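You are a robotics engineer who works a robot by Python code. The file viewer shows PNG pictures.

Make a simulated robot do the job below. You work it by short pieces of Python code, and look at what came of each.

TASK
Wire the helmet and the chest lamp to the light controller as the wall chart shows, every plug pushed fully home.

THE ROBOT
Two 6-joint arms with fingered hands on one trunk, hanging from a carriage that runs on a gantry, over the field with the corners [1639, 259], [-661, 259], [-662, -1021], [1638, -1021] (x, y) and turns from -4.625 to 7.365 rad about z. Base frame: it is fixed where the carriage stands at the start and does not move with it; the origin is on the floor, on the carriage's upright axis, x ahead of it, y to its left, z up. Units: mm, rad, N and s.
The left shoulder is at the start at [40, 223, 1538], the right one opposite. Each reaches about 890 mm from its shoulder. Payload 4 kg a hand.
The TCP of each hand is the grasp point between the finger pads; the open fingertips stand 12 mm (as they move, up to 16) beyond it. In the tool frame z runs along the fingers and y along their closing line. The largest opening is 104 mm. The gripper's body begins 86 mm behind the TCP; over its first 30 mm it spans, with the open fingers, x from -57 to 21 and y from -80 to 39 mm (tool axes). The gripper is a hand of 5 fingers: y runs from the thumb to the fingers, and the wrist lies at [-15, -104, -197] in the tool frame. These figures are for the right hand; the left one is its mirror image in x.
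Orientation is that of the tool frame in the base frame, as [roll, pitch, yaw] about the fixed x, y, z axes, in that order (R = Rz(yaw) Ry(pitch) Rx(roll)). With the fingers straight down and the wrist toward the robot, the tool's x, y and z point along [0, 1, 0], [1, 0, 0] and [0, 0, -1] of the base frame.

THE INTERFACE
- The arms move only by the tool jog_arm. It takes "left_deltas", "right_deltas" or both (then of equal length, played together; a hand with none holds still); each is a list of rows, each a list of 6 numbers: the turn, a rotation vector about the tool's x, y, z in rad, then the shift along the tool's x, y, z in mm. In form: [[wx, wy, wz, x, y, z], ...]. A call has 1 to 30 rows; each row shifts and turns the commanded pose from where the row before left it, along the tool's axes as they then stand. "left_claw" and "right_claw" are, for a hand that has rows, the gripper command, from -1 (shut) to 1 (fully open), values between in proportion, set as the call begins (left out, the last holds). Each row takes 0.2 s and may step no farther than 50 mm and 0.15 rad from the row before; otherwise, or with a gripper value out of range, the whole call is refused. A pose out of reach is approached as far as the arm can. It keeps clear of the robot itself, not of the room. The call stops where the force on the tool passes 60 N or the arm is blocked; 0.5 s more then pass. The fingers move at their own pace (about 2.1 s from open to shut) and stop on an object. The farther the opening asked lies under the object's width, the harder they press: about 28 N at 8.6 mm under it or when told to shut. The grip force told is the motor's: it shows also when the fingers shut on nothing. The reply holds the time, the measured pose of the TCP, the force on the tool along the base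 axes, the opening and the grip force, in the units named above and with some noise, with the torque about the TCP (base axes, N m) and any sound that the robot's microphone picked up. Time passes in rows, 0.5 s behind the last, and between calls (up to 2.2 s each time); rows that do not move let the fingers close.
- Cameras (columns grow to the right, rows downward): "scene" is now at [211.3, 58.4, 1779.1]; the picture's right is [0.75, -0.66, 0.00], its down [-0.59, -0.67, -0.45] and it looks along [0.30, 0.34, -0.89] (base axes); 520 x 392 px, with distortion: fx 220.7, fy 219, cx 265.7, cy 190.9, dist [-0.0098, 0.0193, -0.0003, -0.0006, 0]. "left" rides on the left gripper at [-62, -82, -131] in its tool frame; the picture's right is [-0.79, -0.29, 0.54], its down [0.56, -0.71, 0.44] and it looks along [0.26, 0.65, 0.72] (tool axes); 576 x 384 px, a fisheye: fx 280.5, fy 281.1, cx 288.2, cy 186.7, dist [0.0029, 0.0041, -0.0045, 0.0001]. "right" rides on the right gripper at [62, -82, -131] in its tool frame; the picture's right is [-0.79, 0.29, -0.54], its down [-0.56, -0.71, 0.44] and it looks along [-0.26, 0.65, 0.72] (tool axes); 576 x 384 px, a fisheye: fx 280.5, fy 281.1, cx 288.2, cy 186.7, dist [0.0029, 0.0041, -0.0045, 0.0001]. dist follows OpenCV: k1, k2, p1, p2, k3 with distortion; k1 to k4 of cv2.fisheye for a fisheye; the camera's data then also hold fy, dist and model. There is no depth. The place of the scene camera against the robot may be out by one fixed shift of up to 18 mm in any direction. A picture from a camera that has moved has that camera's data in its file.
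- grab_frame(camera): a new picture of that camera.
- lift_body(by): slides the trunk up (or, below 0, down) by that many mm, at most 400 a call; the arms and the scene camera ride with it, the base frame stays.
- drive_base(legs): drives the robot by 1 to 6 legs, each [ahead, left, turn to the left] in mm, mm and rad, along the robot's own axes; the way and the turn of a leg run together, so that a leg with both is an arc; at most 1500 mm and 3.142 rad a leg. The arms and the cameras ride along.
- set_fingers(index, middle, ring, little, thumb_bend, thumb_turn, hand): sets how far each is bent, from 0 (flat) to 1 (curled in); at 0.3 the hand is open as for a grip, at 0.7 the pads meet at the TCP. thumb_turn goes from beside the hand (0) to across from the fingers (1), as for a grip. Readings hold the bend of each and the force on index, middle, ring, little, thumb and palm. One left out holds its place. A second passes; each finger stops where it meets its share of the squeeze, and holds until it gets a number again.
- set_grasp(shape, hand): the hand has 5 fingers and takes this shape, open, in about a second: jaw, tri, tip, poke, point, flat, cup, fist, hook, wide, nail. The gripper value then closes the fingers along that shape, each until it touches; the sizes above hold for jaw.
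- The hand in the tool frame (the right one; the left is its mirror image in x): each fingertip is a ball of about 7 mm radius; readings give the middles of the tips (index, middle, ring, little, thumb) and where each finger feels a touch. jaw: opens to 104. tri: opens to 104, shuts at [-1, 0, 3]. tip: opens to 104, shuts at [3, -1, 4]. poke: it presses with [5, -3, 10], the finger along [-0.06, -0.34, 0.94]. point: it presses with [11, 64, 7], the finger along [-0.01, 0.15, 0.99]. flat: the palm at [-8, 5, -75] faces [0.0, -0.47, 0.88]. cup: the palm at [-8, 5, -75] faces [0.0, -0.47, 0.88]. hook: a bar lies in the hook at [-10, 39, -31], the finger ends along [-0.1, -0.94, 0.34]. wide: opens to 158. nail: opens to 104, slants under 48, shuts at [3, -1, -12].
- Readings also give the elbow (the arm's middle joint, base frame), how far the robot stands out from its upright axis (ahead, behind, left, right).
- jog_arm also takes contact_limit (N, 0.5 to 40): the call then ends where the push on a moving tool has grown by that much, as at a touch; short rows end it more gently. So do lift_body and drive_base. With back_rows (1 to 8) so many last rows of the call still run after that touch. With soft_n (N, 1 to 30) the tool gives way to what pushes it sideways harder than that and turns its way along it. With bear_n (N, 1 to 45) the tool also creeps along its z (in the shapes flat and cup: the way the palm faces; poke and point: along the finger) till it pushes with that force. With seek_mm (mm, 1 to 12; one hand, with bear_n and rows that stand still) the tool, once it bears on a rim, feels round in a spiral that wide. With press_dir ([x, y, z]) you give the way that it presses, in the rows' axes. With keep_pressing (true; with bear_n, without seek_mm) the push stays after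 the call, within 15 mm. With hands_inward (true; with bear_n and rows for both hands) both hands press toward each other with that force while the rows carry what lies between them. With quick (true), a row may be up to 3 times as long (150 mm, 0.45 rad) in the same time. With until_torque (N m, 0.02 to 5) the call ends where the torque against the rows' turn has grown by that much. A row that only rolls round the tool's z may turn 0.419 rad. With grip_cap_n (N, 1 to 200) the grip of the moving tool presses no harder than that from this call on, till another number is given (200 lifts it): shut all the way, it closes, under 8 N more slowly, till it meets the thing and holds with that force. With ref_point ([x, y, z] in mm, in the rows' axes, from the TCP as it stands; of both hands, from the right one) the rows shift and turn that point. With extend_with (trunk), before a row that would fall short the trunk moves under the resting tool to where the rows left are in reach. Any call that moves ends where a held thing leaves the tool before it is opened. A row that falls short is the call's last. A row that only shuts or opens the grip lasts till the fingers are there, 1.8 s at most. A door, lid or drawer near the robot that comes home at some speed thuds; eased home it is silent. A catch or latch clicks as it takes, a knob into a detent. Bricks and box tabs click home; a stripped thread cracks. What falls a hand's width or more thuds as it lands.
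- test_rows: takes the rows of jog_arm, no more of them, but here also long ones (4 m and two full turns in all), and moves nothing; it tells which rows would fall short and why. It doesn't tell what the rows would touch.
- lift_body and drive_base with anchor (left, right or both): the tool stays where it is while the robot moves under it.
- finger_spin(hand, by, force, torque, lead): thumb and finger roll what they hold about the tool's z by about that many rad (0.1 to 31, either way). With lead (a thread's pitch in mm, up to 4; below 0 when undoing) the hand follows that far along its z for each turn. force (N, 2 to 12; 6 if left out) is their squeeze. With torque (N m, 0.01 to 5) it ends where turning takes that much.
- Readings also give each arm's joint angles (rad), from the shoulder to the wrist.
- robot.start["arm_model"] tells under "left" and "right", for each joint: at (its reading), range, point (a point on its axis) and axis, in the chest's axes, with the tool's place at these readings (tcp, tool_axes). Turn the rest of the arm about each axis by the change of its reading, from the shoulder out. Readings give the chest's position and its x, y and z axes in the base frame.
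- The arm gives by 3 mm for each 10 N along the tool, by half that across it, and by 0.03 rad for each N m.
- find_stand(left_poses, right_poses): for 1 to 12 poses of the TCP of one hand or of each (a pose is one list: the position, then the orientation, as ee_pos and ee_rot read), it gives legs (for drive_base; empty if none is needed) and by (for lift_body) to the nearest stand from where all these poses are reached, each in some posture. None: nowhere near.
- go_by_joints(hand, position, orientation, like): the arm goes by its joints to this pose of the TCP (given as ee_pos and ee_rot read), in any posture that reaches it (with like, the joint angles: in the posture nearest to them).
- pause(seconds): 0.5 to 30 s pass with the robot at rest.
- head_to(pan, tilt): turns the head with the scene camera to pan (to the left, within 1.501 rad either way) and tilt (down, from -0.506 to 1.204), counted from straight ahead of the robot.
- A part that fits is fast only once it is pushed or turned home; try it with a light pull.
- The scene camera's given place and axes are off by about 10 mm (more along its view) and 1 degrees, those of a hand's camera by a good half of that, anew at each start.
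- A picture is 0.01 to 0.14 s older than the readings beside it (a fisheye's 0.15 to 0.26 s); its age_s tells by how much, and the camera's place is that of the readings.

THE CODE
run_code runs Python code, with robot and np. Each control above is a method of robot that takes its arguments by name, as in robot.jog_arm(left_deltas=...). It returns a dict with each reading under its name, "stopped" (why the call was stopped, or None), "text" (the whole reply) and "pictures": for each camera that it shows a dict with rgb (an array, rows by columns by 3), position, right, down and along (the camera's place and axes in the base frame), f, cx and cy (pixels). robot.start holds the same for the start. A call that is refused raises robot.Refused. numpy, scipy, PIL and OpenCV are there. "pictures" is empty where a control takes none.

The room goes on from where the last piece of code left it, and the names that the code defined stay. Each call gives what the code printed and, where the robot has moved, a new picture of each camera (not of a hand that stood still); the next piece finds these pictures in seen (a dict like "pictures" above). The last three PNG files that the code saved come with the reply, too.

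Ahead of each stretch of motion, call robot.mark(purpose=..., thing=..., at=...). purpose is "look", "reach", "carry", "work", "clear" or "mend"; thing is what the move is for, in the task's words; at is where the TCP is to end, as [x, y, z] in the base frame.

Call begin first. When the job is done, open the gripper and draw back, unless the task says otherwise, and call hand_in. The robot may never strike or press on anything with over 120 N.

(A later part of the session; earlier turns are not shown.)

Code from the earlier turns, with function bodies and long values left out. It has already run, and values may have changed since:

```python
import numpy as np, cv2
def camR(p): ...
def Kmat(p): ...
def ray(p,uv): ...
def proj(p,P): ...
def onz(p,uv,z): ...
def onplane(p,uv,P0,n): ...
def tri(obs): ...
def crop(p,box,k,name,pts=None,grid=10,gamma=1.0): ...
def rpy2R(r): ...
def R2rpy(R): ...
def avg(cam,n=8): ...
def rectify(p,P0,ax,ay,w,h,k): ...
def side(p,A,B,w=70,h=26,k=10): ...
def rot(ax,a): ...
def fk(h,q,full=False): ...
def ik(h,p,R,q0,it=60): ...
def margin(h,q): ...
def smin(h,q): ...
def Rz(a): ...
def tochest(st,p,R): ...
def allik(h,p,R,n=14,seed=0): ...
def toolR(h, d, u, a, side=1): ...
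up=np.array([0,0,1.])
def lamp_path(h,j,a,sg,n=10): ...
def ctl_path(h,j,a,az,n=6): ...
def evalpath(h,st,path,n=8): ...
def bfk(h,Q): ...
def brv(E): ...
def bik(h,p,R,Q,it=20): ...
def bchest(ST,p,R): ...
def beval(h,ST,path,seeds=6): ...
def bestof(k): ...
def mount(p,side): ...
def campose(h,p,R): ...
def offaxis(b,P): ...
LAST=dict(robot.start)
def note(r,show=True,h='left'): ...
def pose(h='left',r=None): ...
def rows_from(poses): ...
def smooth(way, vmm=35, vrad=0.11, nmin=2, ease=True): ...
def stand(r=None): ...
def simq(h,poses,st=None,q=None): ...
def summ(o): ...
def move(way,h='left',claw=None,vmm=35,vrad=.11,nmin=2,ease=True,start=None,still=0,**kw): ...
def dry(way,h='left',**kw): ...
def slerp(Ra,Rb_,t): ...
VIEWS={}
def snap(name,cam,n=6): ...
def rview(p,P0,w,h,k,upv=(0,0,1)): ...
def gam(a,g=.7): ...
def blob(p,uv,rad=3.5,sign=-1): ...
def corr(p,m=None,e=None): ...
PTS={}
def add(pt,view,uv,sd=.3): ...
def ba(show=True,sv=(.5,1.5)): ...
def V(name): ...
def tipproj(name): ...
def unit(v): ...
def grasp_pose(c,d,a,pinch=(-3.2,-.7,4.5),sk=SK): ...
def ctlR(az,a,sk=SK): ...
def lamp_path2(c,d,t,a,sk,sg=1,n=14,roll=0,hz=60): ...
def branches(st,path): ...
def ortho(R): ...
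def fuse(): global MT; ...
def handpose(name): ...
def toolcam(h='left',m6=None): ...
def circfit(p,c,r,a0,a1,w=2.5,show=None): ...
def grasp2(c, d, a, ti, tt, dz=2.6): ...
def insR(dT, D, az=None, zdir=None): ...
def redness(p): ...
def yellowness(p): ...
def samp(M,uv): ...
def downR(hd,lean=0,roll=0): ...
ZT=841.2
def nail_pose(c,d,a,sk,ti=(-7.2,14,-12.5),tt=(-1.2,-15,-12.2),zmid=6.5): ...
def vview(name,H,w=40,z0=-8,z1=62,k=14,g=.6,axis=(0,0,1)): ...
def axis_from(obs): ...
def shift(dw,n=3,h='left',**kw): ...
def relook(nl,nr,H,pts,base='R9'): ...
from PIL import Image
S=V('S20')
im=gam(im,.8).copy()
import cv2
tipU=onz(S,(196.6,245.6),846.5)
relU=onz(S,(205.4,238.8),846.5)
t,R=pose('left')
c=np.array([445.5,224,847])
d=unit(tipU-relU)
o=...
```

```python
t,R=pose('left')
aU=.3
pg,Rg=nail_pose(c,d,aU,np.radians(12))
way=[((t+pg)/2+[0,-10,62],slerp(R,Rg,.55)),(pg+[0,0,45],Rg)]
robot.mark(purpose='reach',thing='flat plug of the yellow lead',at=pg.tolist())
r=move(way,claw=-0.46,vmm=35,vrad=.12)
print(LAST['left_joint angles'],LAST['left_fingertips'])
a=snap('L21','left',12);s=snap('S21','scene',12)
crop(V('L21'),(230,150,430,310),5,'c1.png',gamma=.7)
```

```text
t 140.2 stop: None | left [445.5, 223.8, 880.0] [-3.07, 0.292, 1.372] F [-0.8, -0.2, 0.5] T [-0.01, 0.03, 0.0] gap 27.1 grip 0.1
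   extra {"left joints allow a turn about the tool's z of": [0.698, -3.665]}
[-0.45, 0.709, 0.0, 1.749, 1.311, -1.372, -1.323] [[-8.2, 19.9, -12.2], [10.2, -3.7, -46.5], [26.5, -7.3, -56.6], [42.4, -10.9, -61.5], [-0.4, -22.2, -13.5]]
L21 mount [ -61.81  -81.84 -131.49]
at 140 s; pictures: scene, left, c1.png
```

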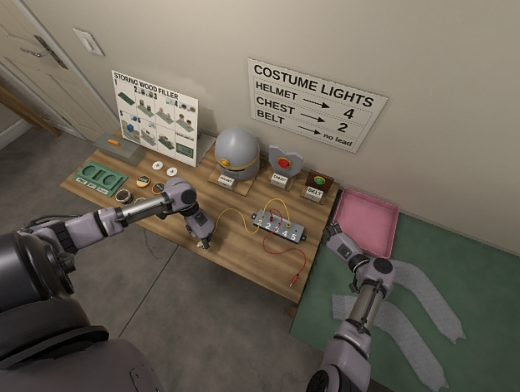

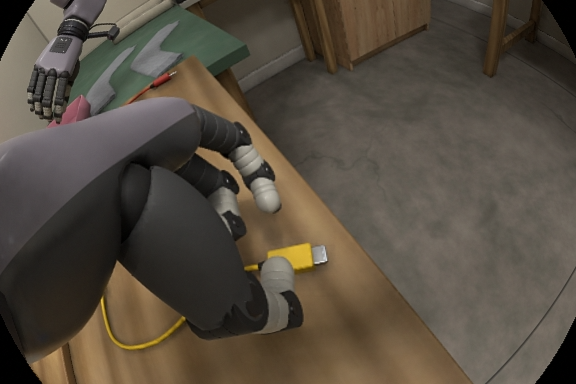

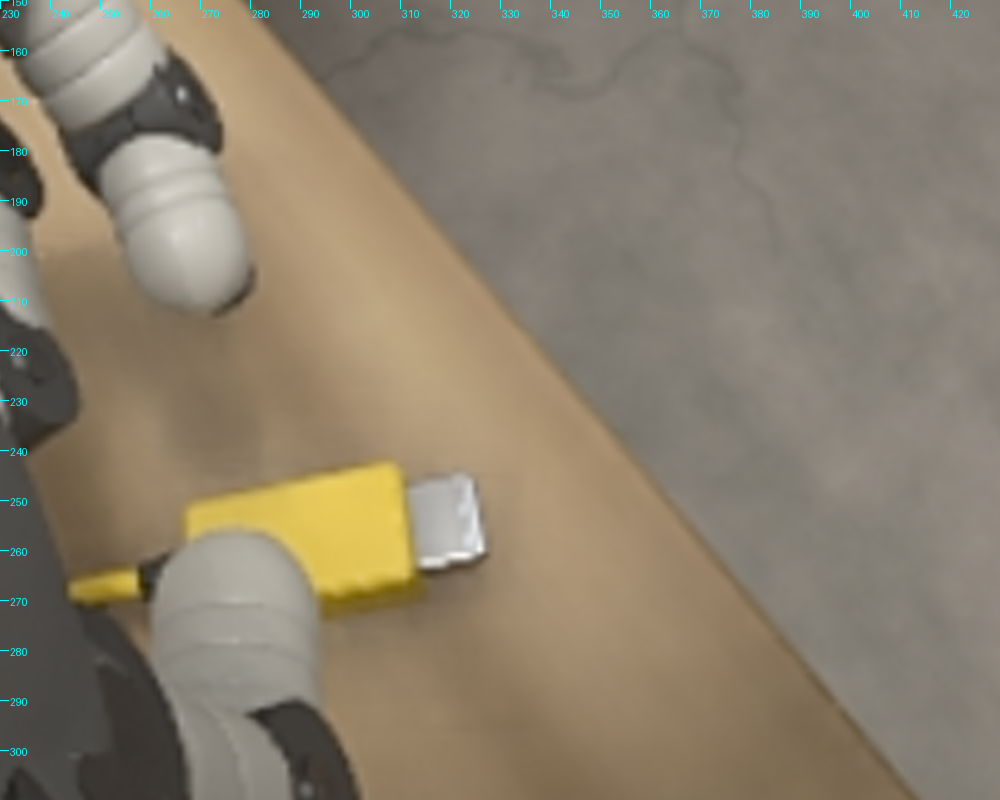

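```python
a=snap('L21b','left',30)
crop(V('L21b'),(255,232,335,284),13,'c1.png',grid=5,gamma=.9)
crop(V('S21'),(188,226,220,254),30,'c2.png',grid=2,gamma=.9)
```

```text
L21b mount [ -61.81  -81.84 -131.49]
at 140 s; pictures: c1.png, c2.png
```

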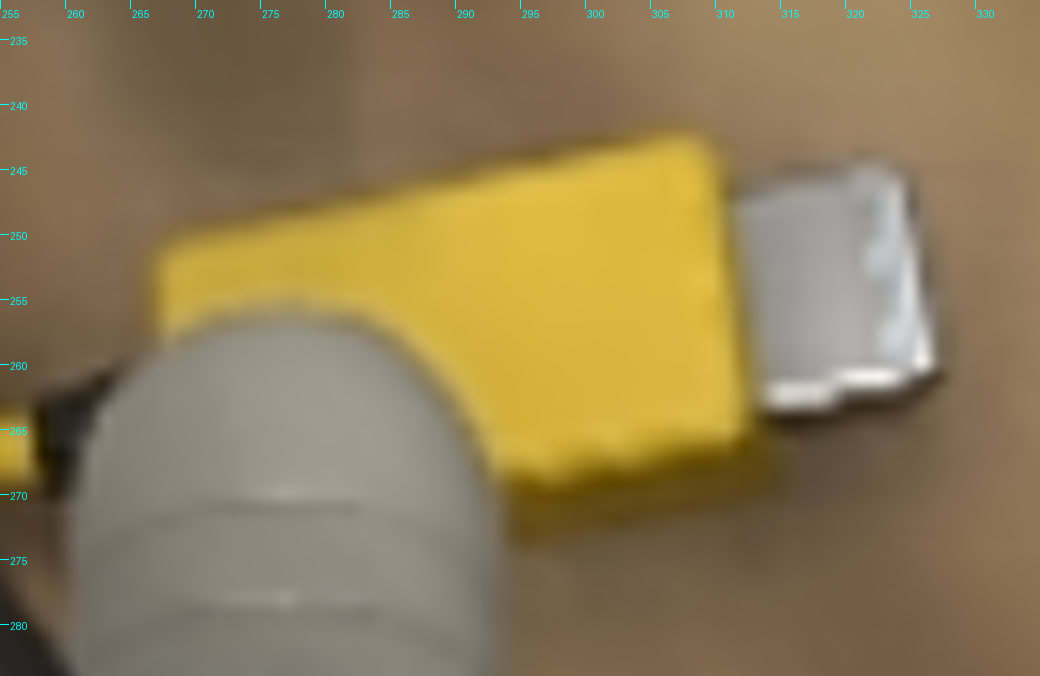

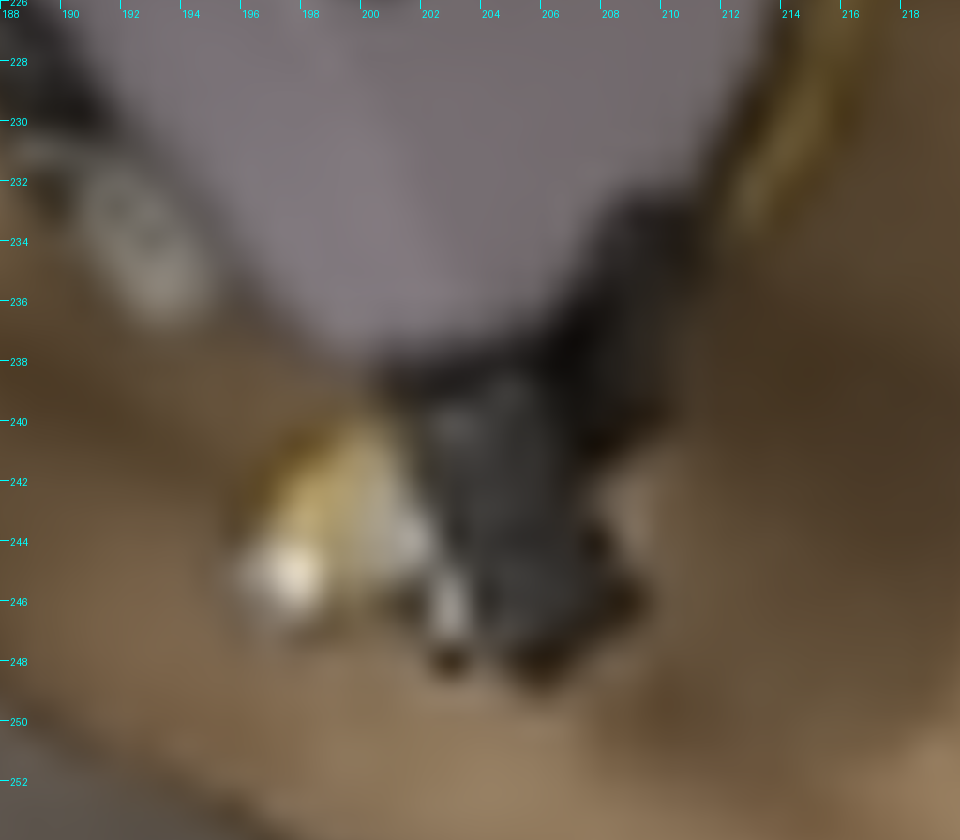

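```python
from scipy.optimize import least_squares
P=V('L21b');print(P['position'])
for zt in (ZT+7,ZT+8,ZT+9):
    A=[onz(P,uv,zt) for uv in [(267.0,250.6),(309.4,241.8),(312.6,266.0)]];B=onz(P,(315.3,270.0),ZT)
    print(zt,np.round(A,1).tolist(),B,np.linalg.norm(A[0]-A[1]),np.linalg.norm(A[2]-A[1]),unit(A[1]-A[0]),unit(A[2]-A[1]))
zt=ZT+6.3
M=[onz(P,uv,zt) for uv in [(311.5,246.7),(324.2,244.2),(326.7,260.3),(313.5,263.4)]];print(np.round(M,1),np.linalg.norm(M[1]-M[2]))
im=gam(rectify(P,np.array([445,222,ZT+8]),np.array([1,0,0.]),np.array([0,-1,0.]),60,60,14),.9).copy()
for x in range(415,475,5): cv2.line(im,((x-415)*14,0),((x-415)*14,10),(0,255,255));cv2.putText(im,str(x),((x-415)*14+2,22),0,.4,(0,255,255))
for y in range(195,252,5): cv2.line(im,(0,(252-y)*14),(10,(252-y)*14),(0,255,255));cv2.putText(im,str(y),(12,(252-y)*14+4),0,.4,(0,255,255))
Image.fromarray(im.astype(np.uint8)).save('c1.png')
```

```text
[ 372.53  216.66 1018.65]
848.2 [[463.1, 235.0, 848.2], [450.4, 208.0, 848.2], [435.1, 215.5, 848.2]] [434.21 215.58 841.2 ] 29.87178186056751 17.105639431293486 [-0.43 -0.9   0.  ] [-0.9   0.44  0.  ]
849.2 [[462.6, 234.9, 849.2], [449.9, 208.0, 849.2], [434.7, 215.5, 849.2]] [434.21 215.58 841.2 ] 29.69653083483998 17.005284491971448 [-0.43 -0.9   0.  ] [-0.9   0.44  0.  ]
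850.2 [[462.1, 234.8, 850.2], [449.5, 208.1, 850.2], [434.3, 215.6, 850.2]] [434.21 215.58 841.2 ] 29.521279809112524 16.904929552649357 [-0.43 -0.9   0.  ] [-0.9   0.44  0.  ]
[[446.9 208.7 847.5]
 [443.1 201.1 847.5]
 [432.9 206.1 847.5]
 [436.4 214.1 847.5]] 11.348553530937759
at 140 s; pictures: c1.png
```

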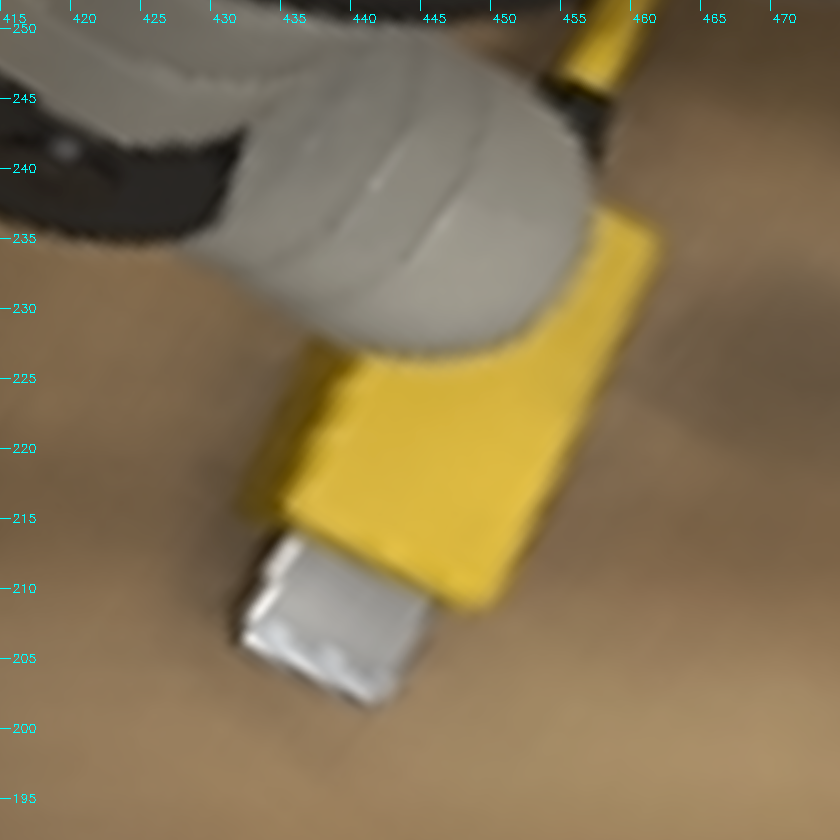

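```python
d=unit(np.array([-.43,-.903,0]));front=np.array([441.9,211.85,ZT+4.5]);c=front-14.5*d
pg,Rg=nail_pose(c,d,aU,np.radians(12));print(c,pg,R2rpy(Rg))
robot.mark(purpose='reach',thing='flat plug of the yellow lead',at=pg.tolist())
r=move([(pg+[0,0,22],Rg),(pg+[0,0,8],Rg)],vmm=14)
t,R=pose('left');print(t-pg,[(t+R@np.array(x)).round(1) for x in (LAST['left_fingertips'][0],LAST['left_fingertips'][4])])
a=snap('L22','left',16)
crop(V('L22'),(235,190,335,290),9,'c1.png',grid=5,gamma=.8)
P=V('L22');u=np.cross(up,d)
print([proj(P,front+u*s*8.5+up*4.5-d*l).round(1) for s,l in((1,30),(1,0),(-1,0))])
```

```text
[448.13 224.94 845.7 ] [447.85 225.49 834.66] [-3.07  0.29  1.35]
t 141.4 stop: None | left [448.5, 225.2, 842.7] [-3.067, 0.289, 1.348] F [-1.2, 0.6, -0.1] T [-0.02, 0.02, -0.06] gap 27.1 grip 0.0
   extra {"left joints allow a turn about the tool's z of": [0.873, -3.84]}
[ 0.65 -0.29  8.04] [array([467.7, 215.9, 855.3]), array([428.8, 233.7, 857.3])]
L22 mount [ -61.68  -81.3  -130.26]
[array([246.9, 231.3]), array([298.9, 218.6]), array([303.7, 247.8])]
at 141 s; pictures: scene, left, c1.png
```

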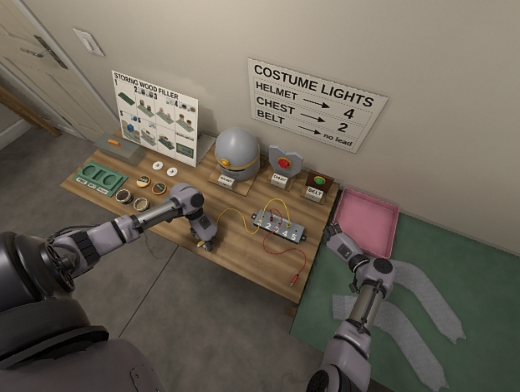

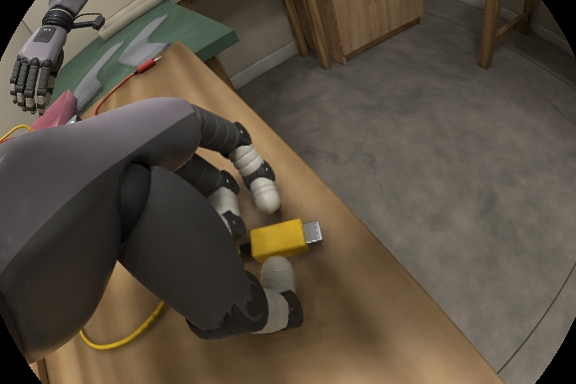

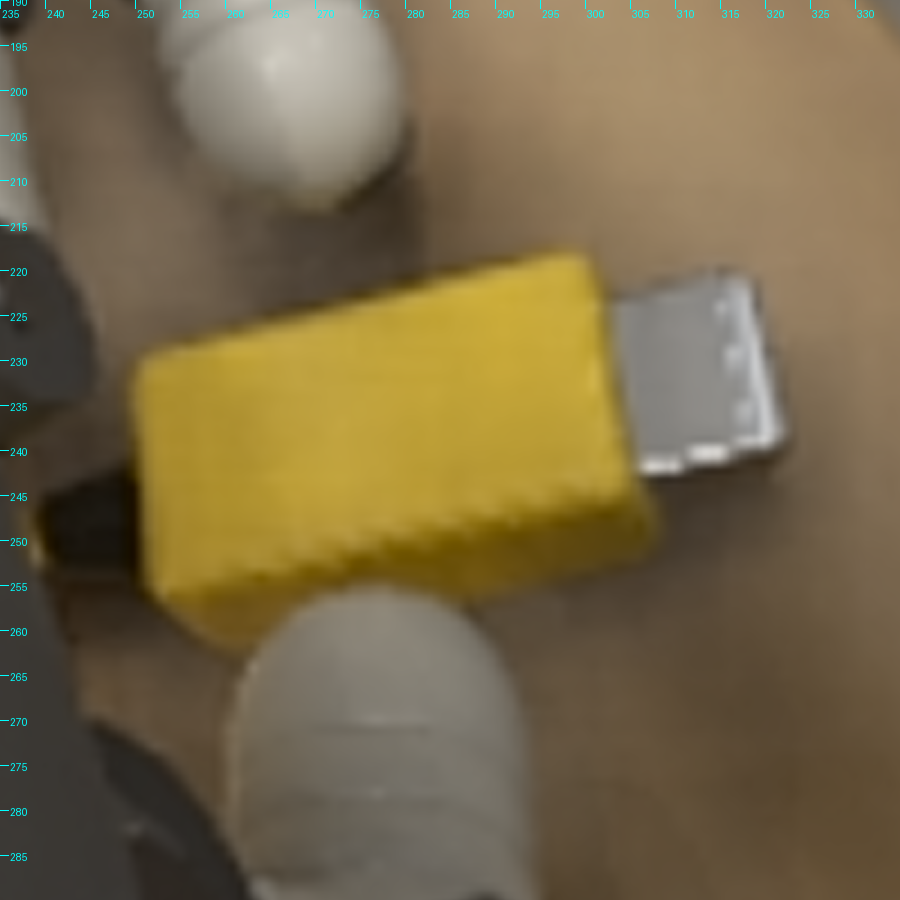

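```python
t,R=pose('left')
rows=[[0,0,0,*(R.T@np.array([0,0,-s]))] for s in (3,1.5,1.5,1,1,1,1,1)]
r=note(robot.jog_arm(left_deltas=rows,contact_limit=3))
t,R=pose('left');print(t-pg,[(t+R@np.array(x)).round(1) for x in (LAST['left_fingertips'][0],LAST['left_fingertips'][4])])
robot.mark(purpose='reach',thing='flat plug of the yellow lead',at=t.tolist())
r=note(robot.jog_arm(left_deltas=[[0]*6]*6,left_claw=-1,grip_cap_n=6,bear_n=3,press_dir=(R.T@np.array([0,0,-1.])).tolist()))
t,R=pose('left');print(t-pg,LAST['left_fingertips'],[(t+R@np.array(x)).round(1) for x in (LAST['left_fingertips'][0],LAST['left_fingertips'][4])])
a=snap('L23','left',20)
crop(V('L23'),(235,190,335,290),9,'c1.png',grid=5,gamma=.8)
```

```text
t 143.4 stop: stopped in row 7 (left hand): the force on the tool changed by as much as was asked; the commanded pose now lies on the row's line, as far along as the tool got | left [447.3, 227.5, 835.2] [-3.067, 0.287, 1.345] F [-0.4, 0.1, 2.9] T [-0.01, -0.07, -0.01] gap 27.7 grip 0.0
   extra {'left_touch': [[-2.4, 15.6, -5.6], None, None, None, None], "left joints allow a turn about the tool's z of": [0.873, -4.014], 'stopped in row 7 (left hand)': "the force on the tool changed by as much as was asked; the commanded pose now lies on the row's line, as far along as the tool got"}
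[-0.55  2.01  0.54] [array([466.4, 218.1, 847.8]), array([427.6, 236. , 849.8])]
t 145.9 stop: None | left [447.4, 226.2, 834.0] [-3.067, 0.287, 1.345] F [1.5, -0.5, 3.4] T [-0.02, -0.06, 0.03] gap 13.4 grip 6.3
   extra {'left_mean force': [1.24, -0.39, 3.46], 'left_touch': [[-3.5, 9.6, -9.4], None, None, None, [-2.7, -10.1, -11.8]], 'right_mean force': [0.02, 0.09, 0.17], "left joints allow a turn about the tool's z of": [0.873, -4.014]}
[-0.45  0.71 -0.66] [[-7.0, 11.3, -12.1], [9.8, -3.5, -58.9], [27.2, -5.1, -65.6], [42.9, -8.1, -70.6], [-0.2, -16.2, -13.0]] [array([458.5, 220. , 846.7]), array([433.5, 233.3, 847.6])]
L23 mount [ -61.35  -82.24 -131.17]
at 146 s; pictures: scene, left, c1.png
```

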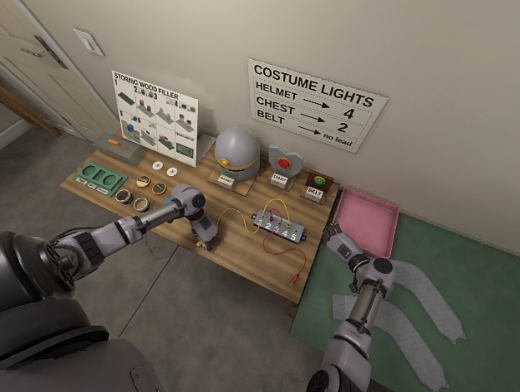

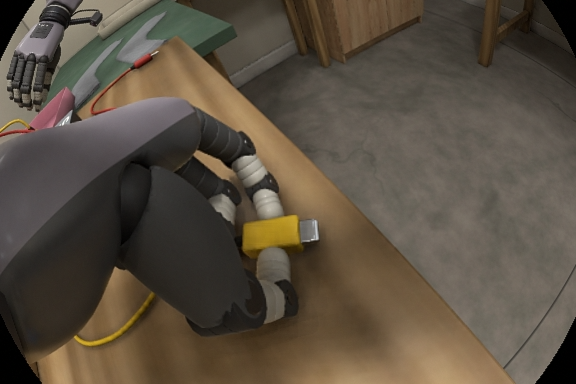

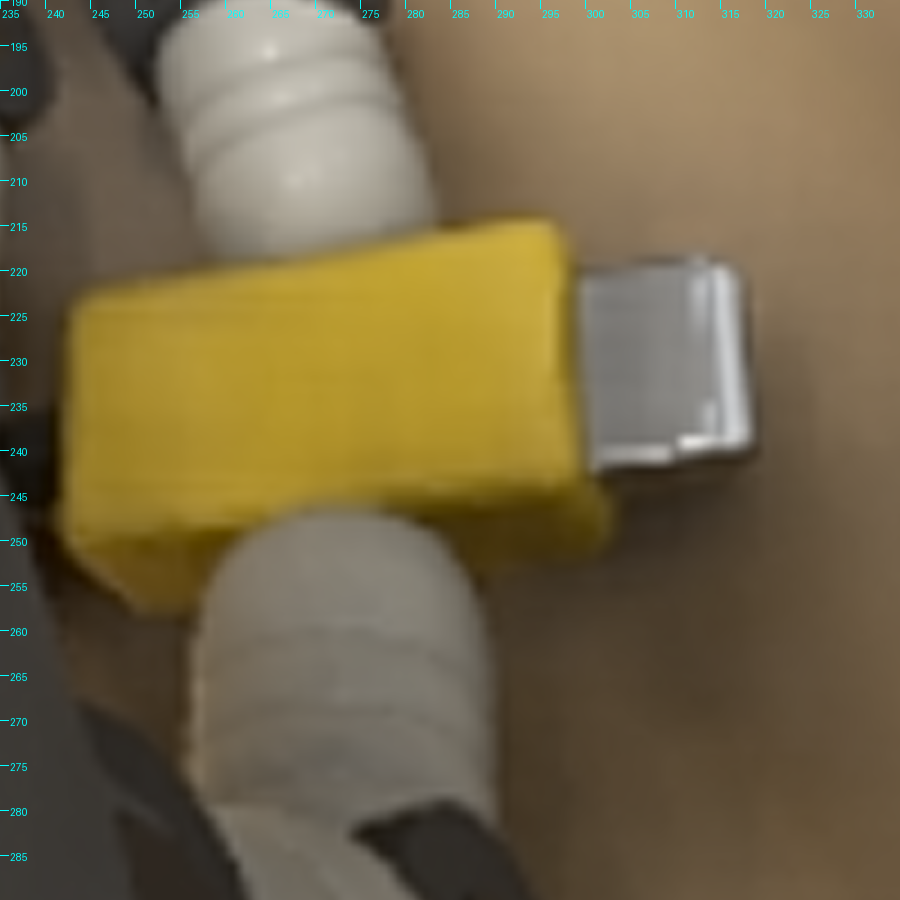

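```python
from scipy.ndimage import map_coordinates, gaussian_filter
from scipy.spatial.transform import Rotation as Ro
# plug frame: x forward, y left, z up, origin at the middle of the body's front
DU=dict(L=30.,W=8.5,T=4.5,Lm=9.,Wm=5.8,Tm=2.2)
def uedges(D,hold=True):
    L,W,T,Lm,Wm,Tm=[D[k] for k in('L','W','T','Lm','Wm','Tm')]
    E=[('far',(-L+2,W,T),(-2,W,T),'y',14),('back',(-L,W-2,T),(-L,-W+2,T),'y',8),('front',(0,W-1.5,T),(0,-W+1.5,T),'y',8),
       ('crease1',(-L+2,-W,T),(-L+7,-W,T),'l',4),('crease2',(-7,-W,T),(-2,-W,T),'l',4),
       ('bot2',(-6,-W,-T),(-1.5,-W,-T),'y',4),('vb',(-L,-W,T-1.5),(-L,-W,-T+1.5),'y',4),('vf',(0,-W,T-2),(0,-W,-T+1.5),'y',3),
       ('mfar',(1.5,Wm,Tm),(Lm-2,Wm,Tm),'b',4),('mtip',(Lm,Wm-2,Tm-.7),(Lm,-Wm+2,Tm-.7),'b',6),('mnear',(2,-Wm,Tm-.6),(Lm-2,-Wm,Tm-.6),'b',4)]
    return E
def chans(rgb):
    r=np.asarray(rgb,float);l=r.sum(2)+1
    return dict(y=(r[...,0]+r[...,1])/2-r[...,2],l=l/3,b=r[...,2])
def edge_obs(P,p0,Rp,D,rng=2.5,skip=()):
    C=chans(P['rgb']);out=[]
    for i,(nm,a,b,ch,n) in enumerate(uedges(D)):
        if nm in skip: continue
        for s in np.linspace(0,1,n):
            X=np.array(a)*(1-s)+np.array(b)*s;uv=proj(P,p0+Rp@X);tg=unit(proj(P,p0+Rp@(X+.01*(np.array(b)-a)))-uv);nr=np.array([-tg[1],tg[0]])
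            ss=np.arange(-rng-.5,rng+.51,.1);pr=np.mean([map_coordinates(C[ch],[uv[1]+ss*nr[1]+k*tg[1],uv[0]+ss*nr[0]+k*tg[0]],order=3) for k in(-1,0,1)],0)
            g=np.abs(pr[10:]-pr[:-10]);j=np.argmax(g)
            if 0<j<len(g)-1: out.append((i,s,uv+ss[j+5]*nr,nr,g[j]))
    return out
def eres(P,p0,Rp,D,obs,bias=None):
    E=uedges(D);return np.array([(proj(P,p0+Rp@(np.array(E[i][1])*(1-s)+np.array(E[i][2])*s))-uv)@nr-(bias[i] if bias else 0) for i,s,uv,nr,g in obs])
def drawU(P,p0,Rp,D,name,box=(225,195,335,275),k=9,obs=None):
    im=np.asarray(gam(P['rgb'],.8))[box[1]:box[3],box[0]:box[2]].astype(np.uint8);im=cv2.resize(im,None,fx=k,fy=k,interpolation=cv2.INTER_CUBIC)
    f=lambda uv:tuple(int(round(v)) for v in((uv-np.array(box[:2])+.5)*k-.5))
    for (x0,x1,W,T) in((-D['L'],0,D['W'],D['T']),(0,D['Lm'],D['Wm'],D['Tm'])):
        cs=[np.array([x,y,z]) for x in(x0,x1) for y in(-W,W) for z in(-T,T)]
        for i in range(8):
            for j in range(i):
                if (cs[i]!=cs[j]).sum()==1: cv2.line(im,f(proj(P,p0+Rp@cs[i])),f(proj(P,p0+Rp@cs[j])),(0,255,0),1)
    for o in obs or []: cv2.circle(im,f(o[2]),2,(255,0,0),-1)
    Image.fromarray(im).save(name)
def flatR(yaw): return Rz(yaw)
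FIT={}
for nm,ini in(('L22',(441.9,211.85,np.arctan2(d[1],d[0]))),('L23',(440.5,213,np.arctan2(d[1],d[0])-.07))):
    P=V(nm);x=np.array(ini)
    cor={'L22':[(249.8,229.3),(300.0,217.5),(305.0,246.0),(251.5,256.5)],'L23':[(243,222.8),(297.3,214),(299.5,245),(241.7,250)]}[nm]
    x=least_squares(lambda x:np.ravel([proj(P,np.array([x[0],x[1],ZT+4.5])+Rz(x[2])@np.array(X))-uv for X,uv in zip([(-30,8.5,4.5),(0,8.5,4.5),(0,-8.5,4.5),(-30,-8.5,4.5)],cor)]),x).x
    for it in range(3):
        obs=edge_obs(P,np.array([x[0],x[1],ZT+4.5]),Rz(x[2]),DU)
        x=least_squares(lambda x:eres(P,np.array([x[0],x[1],ZT+4.5]),Rz(x[2]),DU,obs),x,loss='soft_l1',f_scale=.4).x
    e=eres(P,np.array([x[0],x[1],ZT+4.5]),Rz(x[2]),DU,obs);ii=np.array([o[0] for o in obs])
    print(nm,x,{uedges(DU)[i][0]:(round(e[ii==i].mean(),2),round(e[ii==i].std(),2)) for i in set(ii)})
    drawU(P,np.array([x[0],x[1],ZT+4.5]),Rz(x[2]),DU,'c1.png' if nm=='L22' else 'c2.png',obs=obs);FIT[nm]=x
```

```text
L22 [442.06 210.33  -2.02] {'far': (np.float64(-0.68), np.float64(0.18)), 'back': (np.float64(0.67), np.float64(0.15)), 'front': (np.float64(-0.42), np.float64(0.37)), 'crease1': (np.float64(1.22), np.float64(0.17)), 'crease2': (np.float64(1.27), np.float64(0.53)), 'bot2': (np.float64(0.47), np.float64(0.19)), 'vb': (np.float64(2.0), np.float64(0.13)), 'vf': (np.float64(0.64), np.float64(0.57)), 'mfar': (np.float64(-0.86), np.float64(0.17)), 'mtip': (np.float64(-1.65), np.float64(0.09)), 'mnear': (np.float64(0.06), np.float64(0.21))}
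L23 [438.75 213.88  -2.11] {'far': (np.float64(-0.18), np.float64(0.13)), 'back': (np.float64(-0.18), np.float64(0.18)), 'front': (np.float64(0.07), np.float64(0.31)), 'crease1': (np.float64(0.73), np.float64(1.94)), 'crease2': (np.float64(1.54), np.float64(0.8)), 'bot2': (np.float64(-0.04), np.float64(0.2)), 'vb': (np.float64(1.22), np.float64(0.15)), 'vf': (np.float64(1.61), np.float64(0.49)), 'mfar': (np.float64(-1.09), np.float64(0.67)), 'mtip': (np.float64(-0.46), np.float64(0.19)), 'mnear': (np.float64(-0.07), np.float64(0.29))}
at 146 s; pictures: c1.png, c2.png
```

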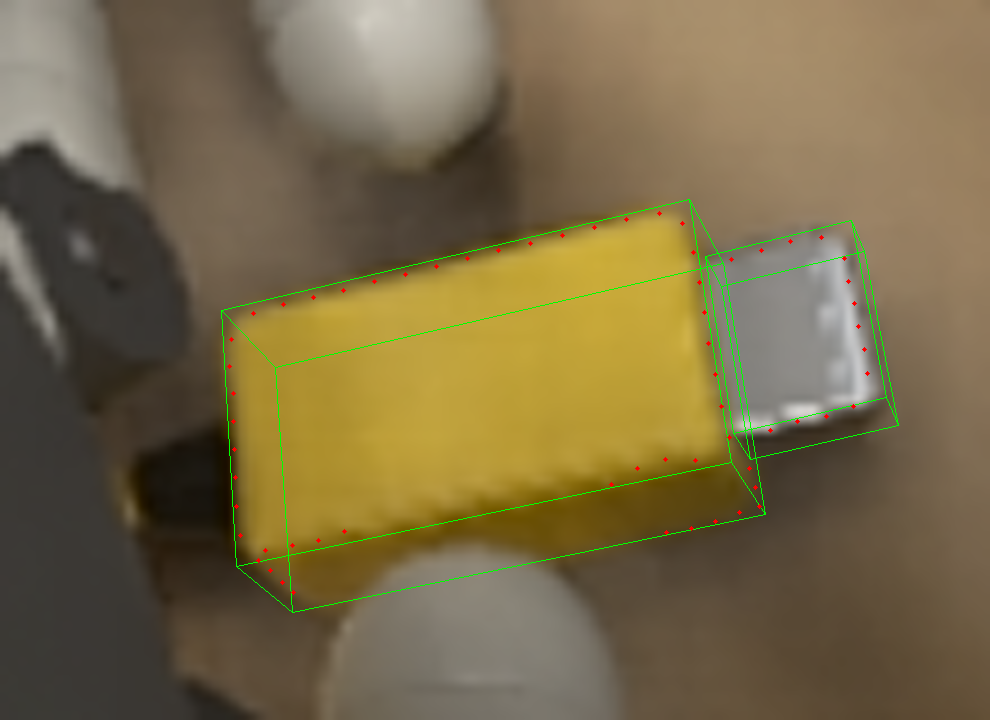

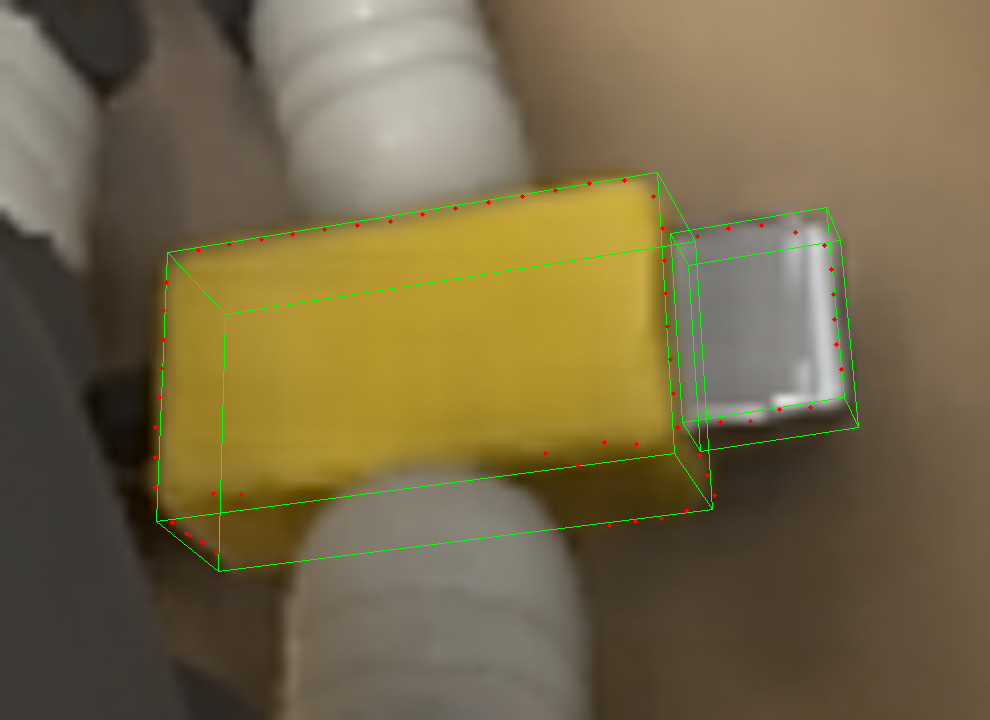

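```python
DU=dict(L=29.4,W=8.2,T=4.5,Lm=8.5,Wm=5.5,Tm=2.2)
P=V('L22');x=FIT['L22'].copy()
for it in range(3):
    obs=edge_obs(P,np.array([x[0],x[1],ZT+4.5]),Rz(x[2]),DU)
    x=least_squares(lambda x:eres(P,np.array([x[0],x[1],ZT+4.5]),Rz(x[2]),DU,obs),x,loss='soft_l1',f_scale=.4).x
e=eres(P,np.array([x[0],x[1],ZT+4.5]),Rz(x[2]),DU,obs);ii=np.array([o[0] for o in obs])
BI=[float(np.median(e[ii==i])) for i in range(len(uedges(DU)))];print(x,np.round(BI,2))
def fitU(name,p0,Rp,tool=True,skip=(),prior=None,out='c1.png',its=4,show=True):
    P=dict(toolcam()) if tool else dict(V(name));P['rgb']=VIEWS[name]['rgb']
    for it in range(its):
        obs=edge_obs(P,p0,Rp,DU,skip=skip,rng=3 if it<2 else 2)
        def f(v):
            e=eres(P,p0+v[:3],Rp@Ro.from_rotvec(v[3:]).as_matrix(),DU,obs,BI)/.3
            return np.r_[e,prior(p0+v[:3],Rp@Ro.from_rotvec(v[3:]).as_matrix())] if prior else e
        so=least_squares(f,np.zeros(6),loss='soft_l1',x_scale=[1,1,1,.03,.03,.03]);v=so.x;p0=p0+v[:3];Rp=Rp@Ro.from_rotvec(v[3:]).as_matrix()
    e=eres(P,p0,Rp,DU,obs,BI);ii=np.array([o[0] for o in obs]);cov=np.linalg.inv(so.jac.T@so.jac)
    if show:
        print({uedges(DU)[i][0]:round(float(np.median(e[ii==i])),2) for i in set(ii)},'rms',round(e.std(),2),'sd',np.sqrt(np.diag(cov))*[1,1,1,57.3,57.3,57.3])
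        drawU(P,p0,Rp,DU,out,obs=obs)
    return p0,Rp
def ypr(Rp): return np.degrees([np.arctan2(Rp[1,0],Rp[0,0]),np.arcsin(Rp[2,0]),np.arcsin(Rp[2,1])]).round(1)  # heading, nose up, left side up
th,Rh=handpose('L23');x=FIT['L23']
pT,RT=fitU('L23',Rh.T@(np.array([x[0],x[1],ZT+4.5])-th),Rh.T@Rz(x[2]),skip=('crease1',))
print(pT,RT,th+Rh@pT,ypr(Rh@RT))
for f in (0,4): print(RT.T@(np.array(LAST['left_fingertips'][f])-pT),RT.T@(np.array(LAST['left_touch'][f])-pT))
th,Rh=handpose('L21b');x=np.array([441.9,211.85,np.arctan2(d[1],d[0])])
p_,R_=fitU('L21b',Rh.T@(np.array([x[0],x[1],ZT+4.5])-th),Rh.T@Rz(x[2]),skip=('crease1','vb','back'),out='c2.png');print(th+Rh@p_,ypr(Rh@R_))
```

```text
[442.08 210.52  -2.03] [-0.15 -0.06 -0.06  0.4   0.44 -0.06  0.99  1.19 -0.21 -0.36 -0.36]
{'far': 0.06, 'back': -0.01, 'front': -0.25, 'crease2': 0.48, 'bot2': -0.01, 'vb': 0.03, 'vf': 0.15, 'mfar': -0.23, 'mtip': 0.15, 'mnear': -0.37} rms 0.38 sd [0.2  0.3  0.44 0.8  0.64 0.32]
[-18.08  -7.53  -9.26] [[-0.91 -0.28 -0.3 ]
 [-0.29  0.96 -0.02]
 [ 0.3   0.07 -0.95]] [437.1  213.93 848.72] [-120.8   -0.3   -3. ]
[-16.33  14.75  -1.07] [-18.23  12.32  -4.67]
[-14.91 -13.55  -1.68] [-14.02  -6.93  -2.2 ]
{'far': 0.05, 'front': -0.02, 'crease2': 0.12, 'bot2': 0.2, 'vf': -0.37, 'mfar': -0.19, 'mtip': 0.14, 'mnear': -0.09} rms 0.23 sd [0.34 0.49 0.95 1.06 1.71 0.73]
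[439.83 211.61 850.23] [-115.6    0.1    0. ]
at 146 s; pictures: c1.png, c2.png
```

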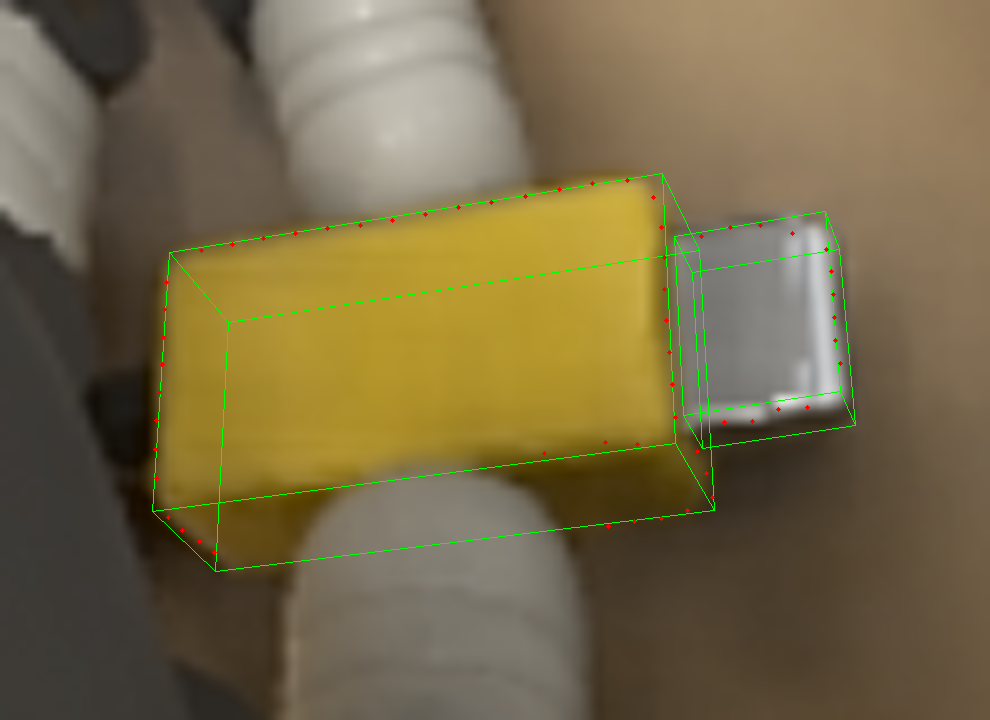

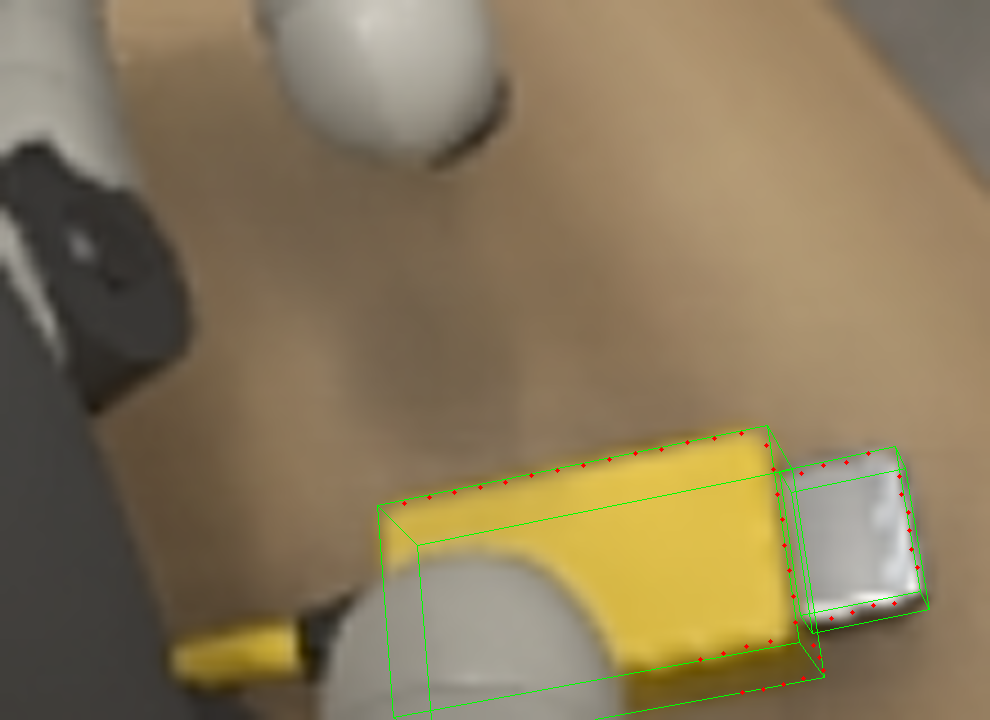

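```python
SL=np.array([414.4,470.8,879.4])
def uhand(pT,RT,gap,off=(0,0,0),Rt=None):
    Rt=Rz(np.pi/2) if Rt is None else Rt
    Rf=Rt@RT.T;return SL+np.array(off)-[0,gap+DU['Lm'],0]-Rf@pT,Rf
t,R=pose('left')
pf,Rf=uhand(pT,RT,45);print(pf,R2rpy(Rf))
ang=np.pi/2-np.arctan2((R@RT)[1,0],(R@RT)[0,0]);print(np.degrees(ang))
Rend=Rz(ang)@R;dR=Rf@Rend.T
way=[]
for u in np.linspace(0,1,9)[1:]:
    s=u**1.3
    p=t*(1-s)+pf*s;p[2]=t[2]+48+(pf[2]-t[2]-48)*u**3+32*np.sin(np.pi*u)
    way.append((p,slerp(np.eye(3),dR,u)@Rz(ang*u)@R))
lift=[(t+[0,0,z],R) for z in(3,9,17,27,38,48)]
ps=smooth([lift[-1]]+way,vmm=22,vrad=.145,ease=True);print(len(ps))
o=simq('left',lift+ps);summ(o);print(np.round([p for p,_ in ps[::3]]))
```

```text
[411.62 401.43 864.93] [-3.12  0.31 -1.27]
210.8858838002245
29
ok True margin 0.29 sing 0.54 maxdq 0.27 q end [-0.07  0.19  1.34 -0.46 -1.5   2.46]
[[447. 226. 882.]
 [446. 233. 890.]
 [443. 247. 900.]
 [440. 264. 908.]
 [436. 284. 911.]
 [431. 304. 911.]
 [427. 327. 906.]
 [422. 350. 896.]
 [417. 375. 882.]
 [412. 398. 867.]]
at 146 s; pictures: none, as the robot has not moved
```

```python
robot.mark(purpose='carry',thing="flat plug of the yellow lead to the helmet's slot",at=pf.tolist())
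t,R=pose('left')
rows=[[0]*6]*2+[[0,0,0,*(R.T@np.array([0,0,s]))] for s in(3,6,8,8)]
r=note(robot.jog_arm(left_deltas=rows,left_claw=-1,grip_cap_n=18))
print(LAST['left_fingertips'])
if LAST['left_finger_gap']>9 and not r['stopped']:
    way2=[(np.array([*t[:2],t[2]+42]),R)]+way
    r=move(way2,vmm=22,vrad=.14)
    print(LAST['left_fingertips'],LAST['left_joint angles'])
a=snap('L24','left',24);b=snap('R24','right',30)
```

```text
t 147.6 stop: None | left [448.6, 225.9, 858.9] [-3.065, 0.286, 1.347] F [0.0, -0.5, -0.3] T [0.0, -0.02, 0.01] gap 11.5 grip 7.6
   extra {'left_touch': [[-3.8, 7.5, -8.7], None, None, None, [-2.8, -11.5, -11.3]], "left joints allow a turn about the tool's z of": [0.698, -3.84]}
[[-7.0, 11.3, -12.1], [9.8, -3.5, -58.9], [27.1, -4.4, -66.5], [42.9, -6.7, -71.8], [-0.2, -16.2, -13.0]]
t 154.0 stop: None | left [411.0, 400.2, 863.8] [-3.12, 0.309, -1.268] F [-0.5, 0.3, -0.8] T [-0.01, 0.0, -0.04] gap 11.4 grip 7.9
   extra {'left_touch': [[-4.5, 6.0, -9.7], None, None, None, [-1.6, -11.6, -11.3]], "left joints allow a turn about the tool's z of": [2.094, -0.698]}
[[-6.7, 9.6, -11.7], [10.0, -2.5, -58.4], [27.1, -4.4, -66.5], [42.9, -6.7, -71.8], [-0.2, -16.2, -13.0]] [-0.073, 0.188, 0.0, 1.337, -0.463, -1.501, 2.464]
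L24 mount [ -63.28  -82.4  -132.46]
R24 mount [  62.19  -81.14 -130.57]
at 154 s; pictures: scene, left
```

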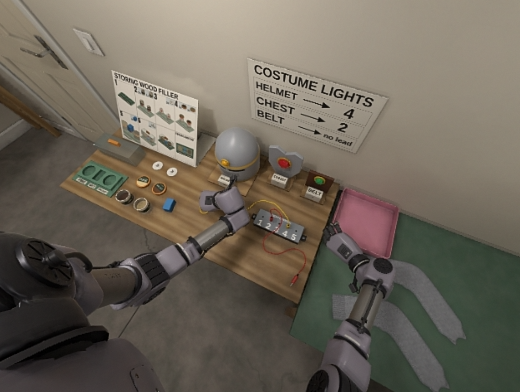

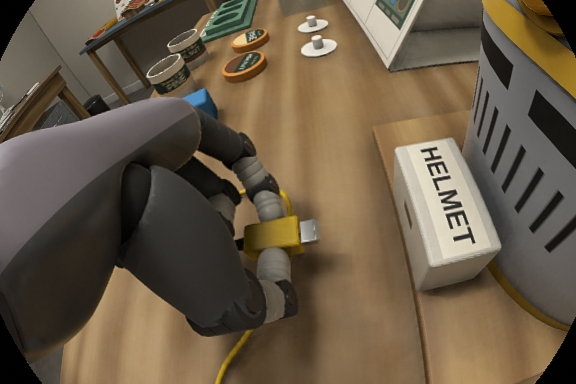

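```python
pT1,RT1=fitU('L24',pT,RT,skip=('crease1','bot2','vf'))
print(pT1,pT,ypr(RT.T@RT1))
th,Rh=handpose('L24');print(th+Rh@pT1,ypr(Rh@RT1))
P=V('L24');print(P['position'],proj(P,SL))
crop(P,(385,130,505,300),6,'c2.png',pts=[proj(P,PTS[k]) for k in('slot','Hb_fL','Hb_fR')],gamma=1.)
crop(V('R24'),(270,0,335,60),14,'c3.png',grid=5,gamma=.7,pts=[proj(V('R24'),SL)])
```

```text
{'far': 0.11, 'back': 0.03, 'front': 0.17, 'crease2': 0.2, 'vb': -0.17, 'mfar': 0.17, 'mtip': -0.53, 'mnear': -0.86} rms 0.44 sd [0.28 0.41 0.56 0.81 0.91 0.45]
[-15.66  -4.25  -4.54] [-18.08  -7.53  -9.26] [ 3.1 -2.9  1.8]
[411.25 415.44 874.98] [93.4 -3.   1.9]
[ 478.06  443.43 1000.7 ] [408.87 215.58]
at 154 s; pictures: c1.png, c2.png, c3.png
```

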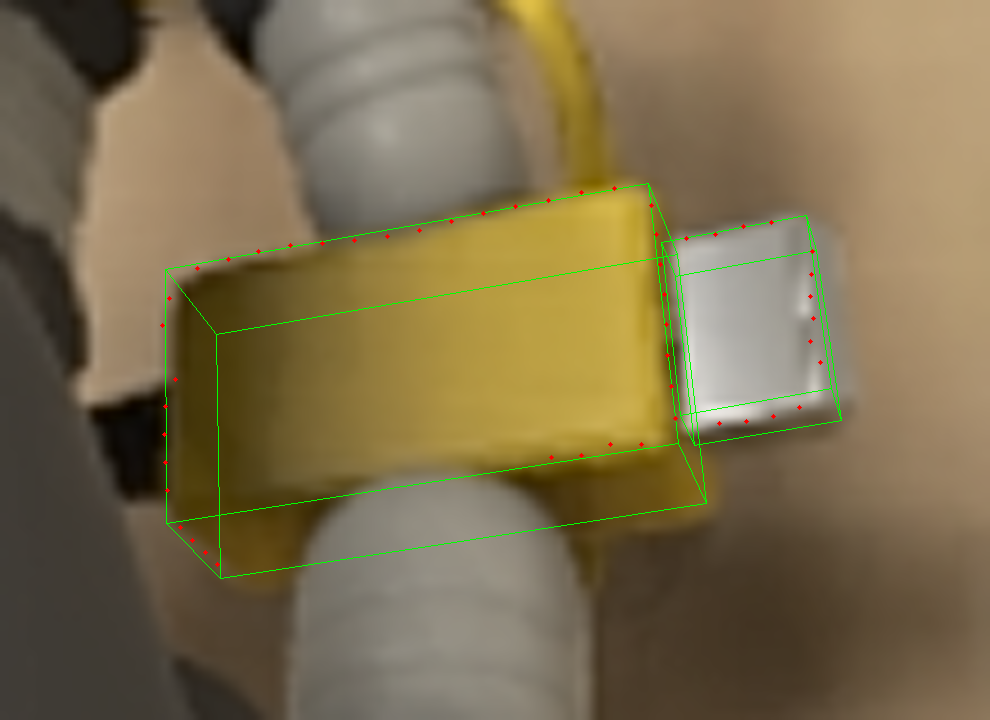

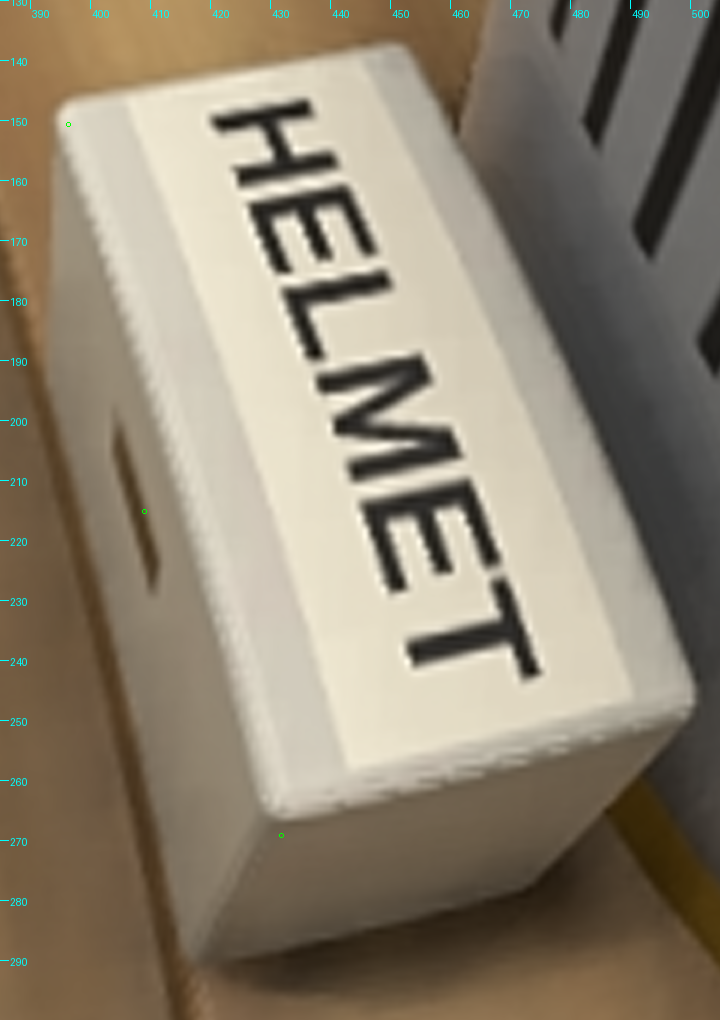

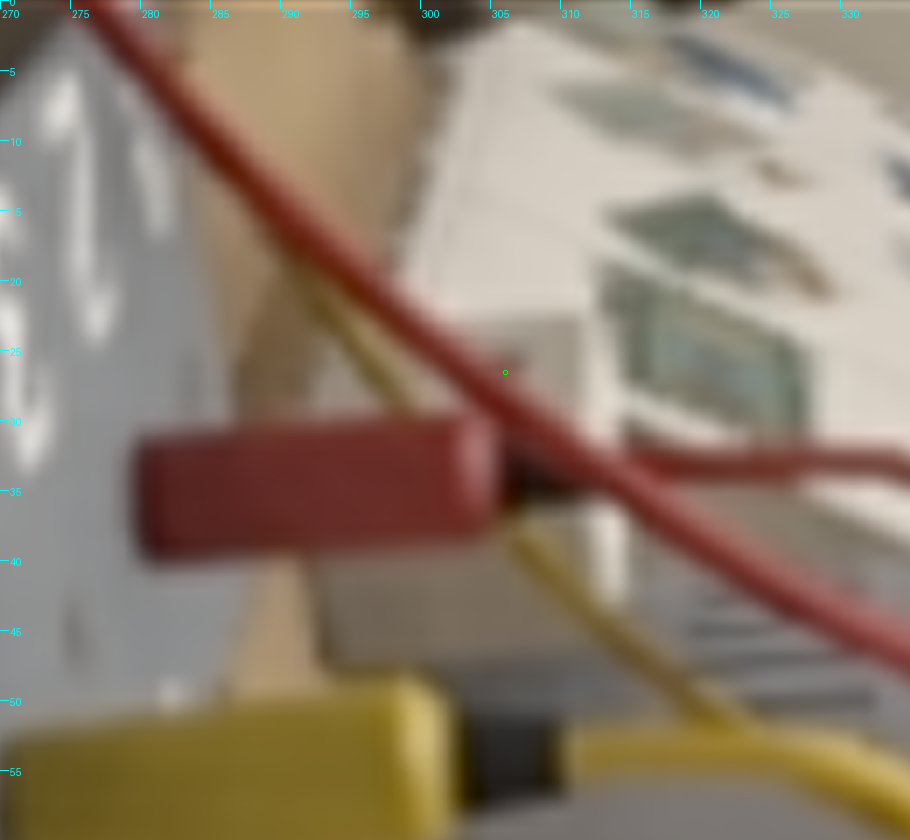

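```python
def side(names,box,k,out,g=.6):
    ims=[]
    for n in names:
        im=np.asarray(gam(VIEWS[n]['rgb'],g))[box[1]:box[3],box[0]:box[2]].astype(np.uint8);im=cv2.resize(im,None,fx=k,fy=k,interpolation=cv2.INTER_CUBIC)
        for x in range(box[0],box[2],5):
            for y in range(box[1],box[3],5): cv2.circle(im,(int((x-box[0]+.5)*k),int((y-box[1]+.5)*k)),1,(0,255,255),-1)
            if x%10==0: cv2.putText(im,str(x),(int((x-box[0]+.5)*k)-10,14),0,.4,(0,255,255))
        for y in range(box[1],box[3],10): cv2.putText(im,str(y),(8,int((y-box[1]+.5)*k)+4),0,.4,(0,255,255))
        ims.append(im)
    Image.fromarray(np.vstack(ims)).save(out)
side(['L23','L24'],(235,210,325,265),11,'c1.png')
```

```text
at 154 s; pictures: c1.png
```

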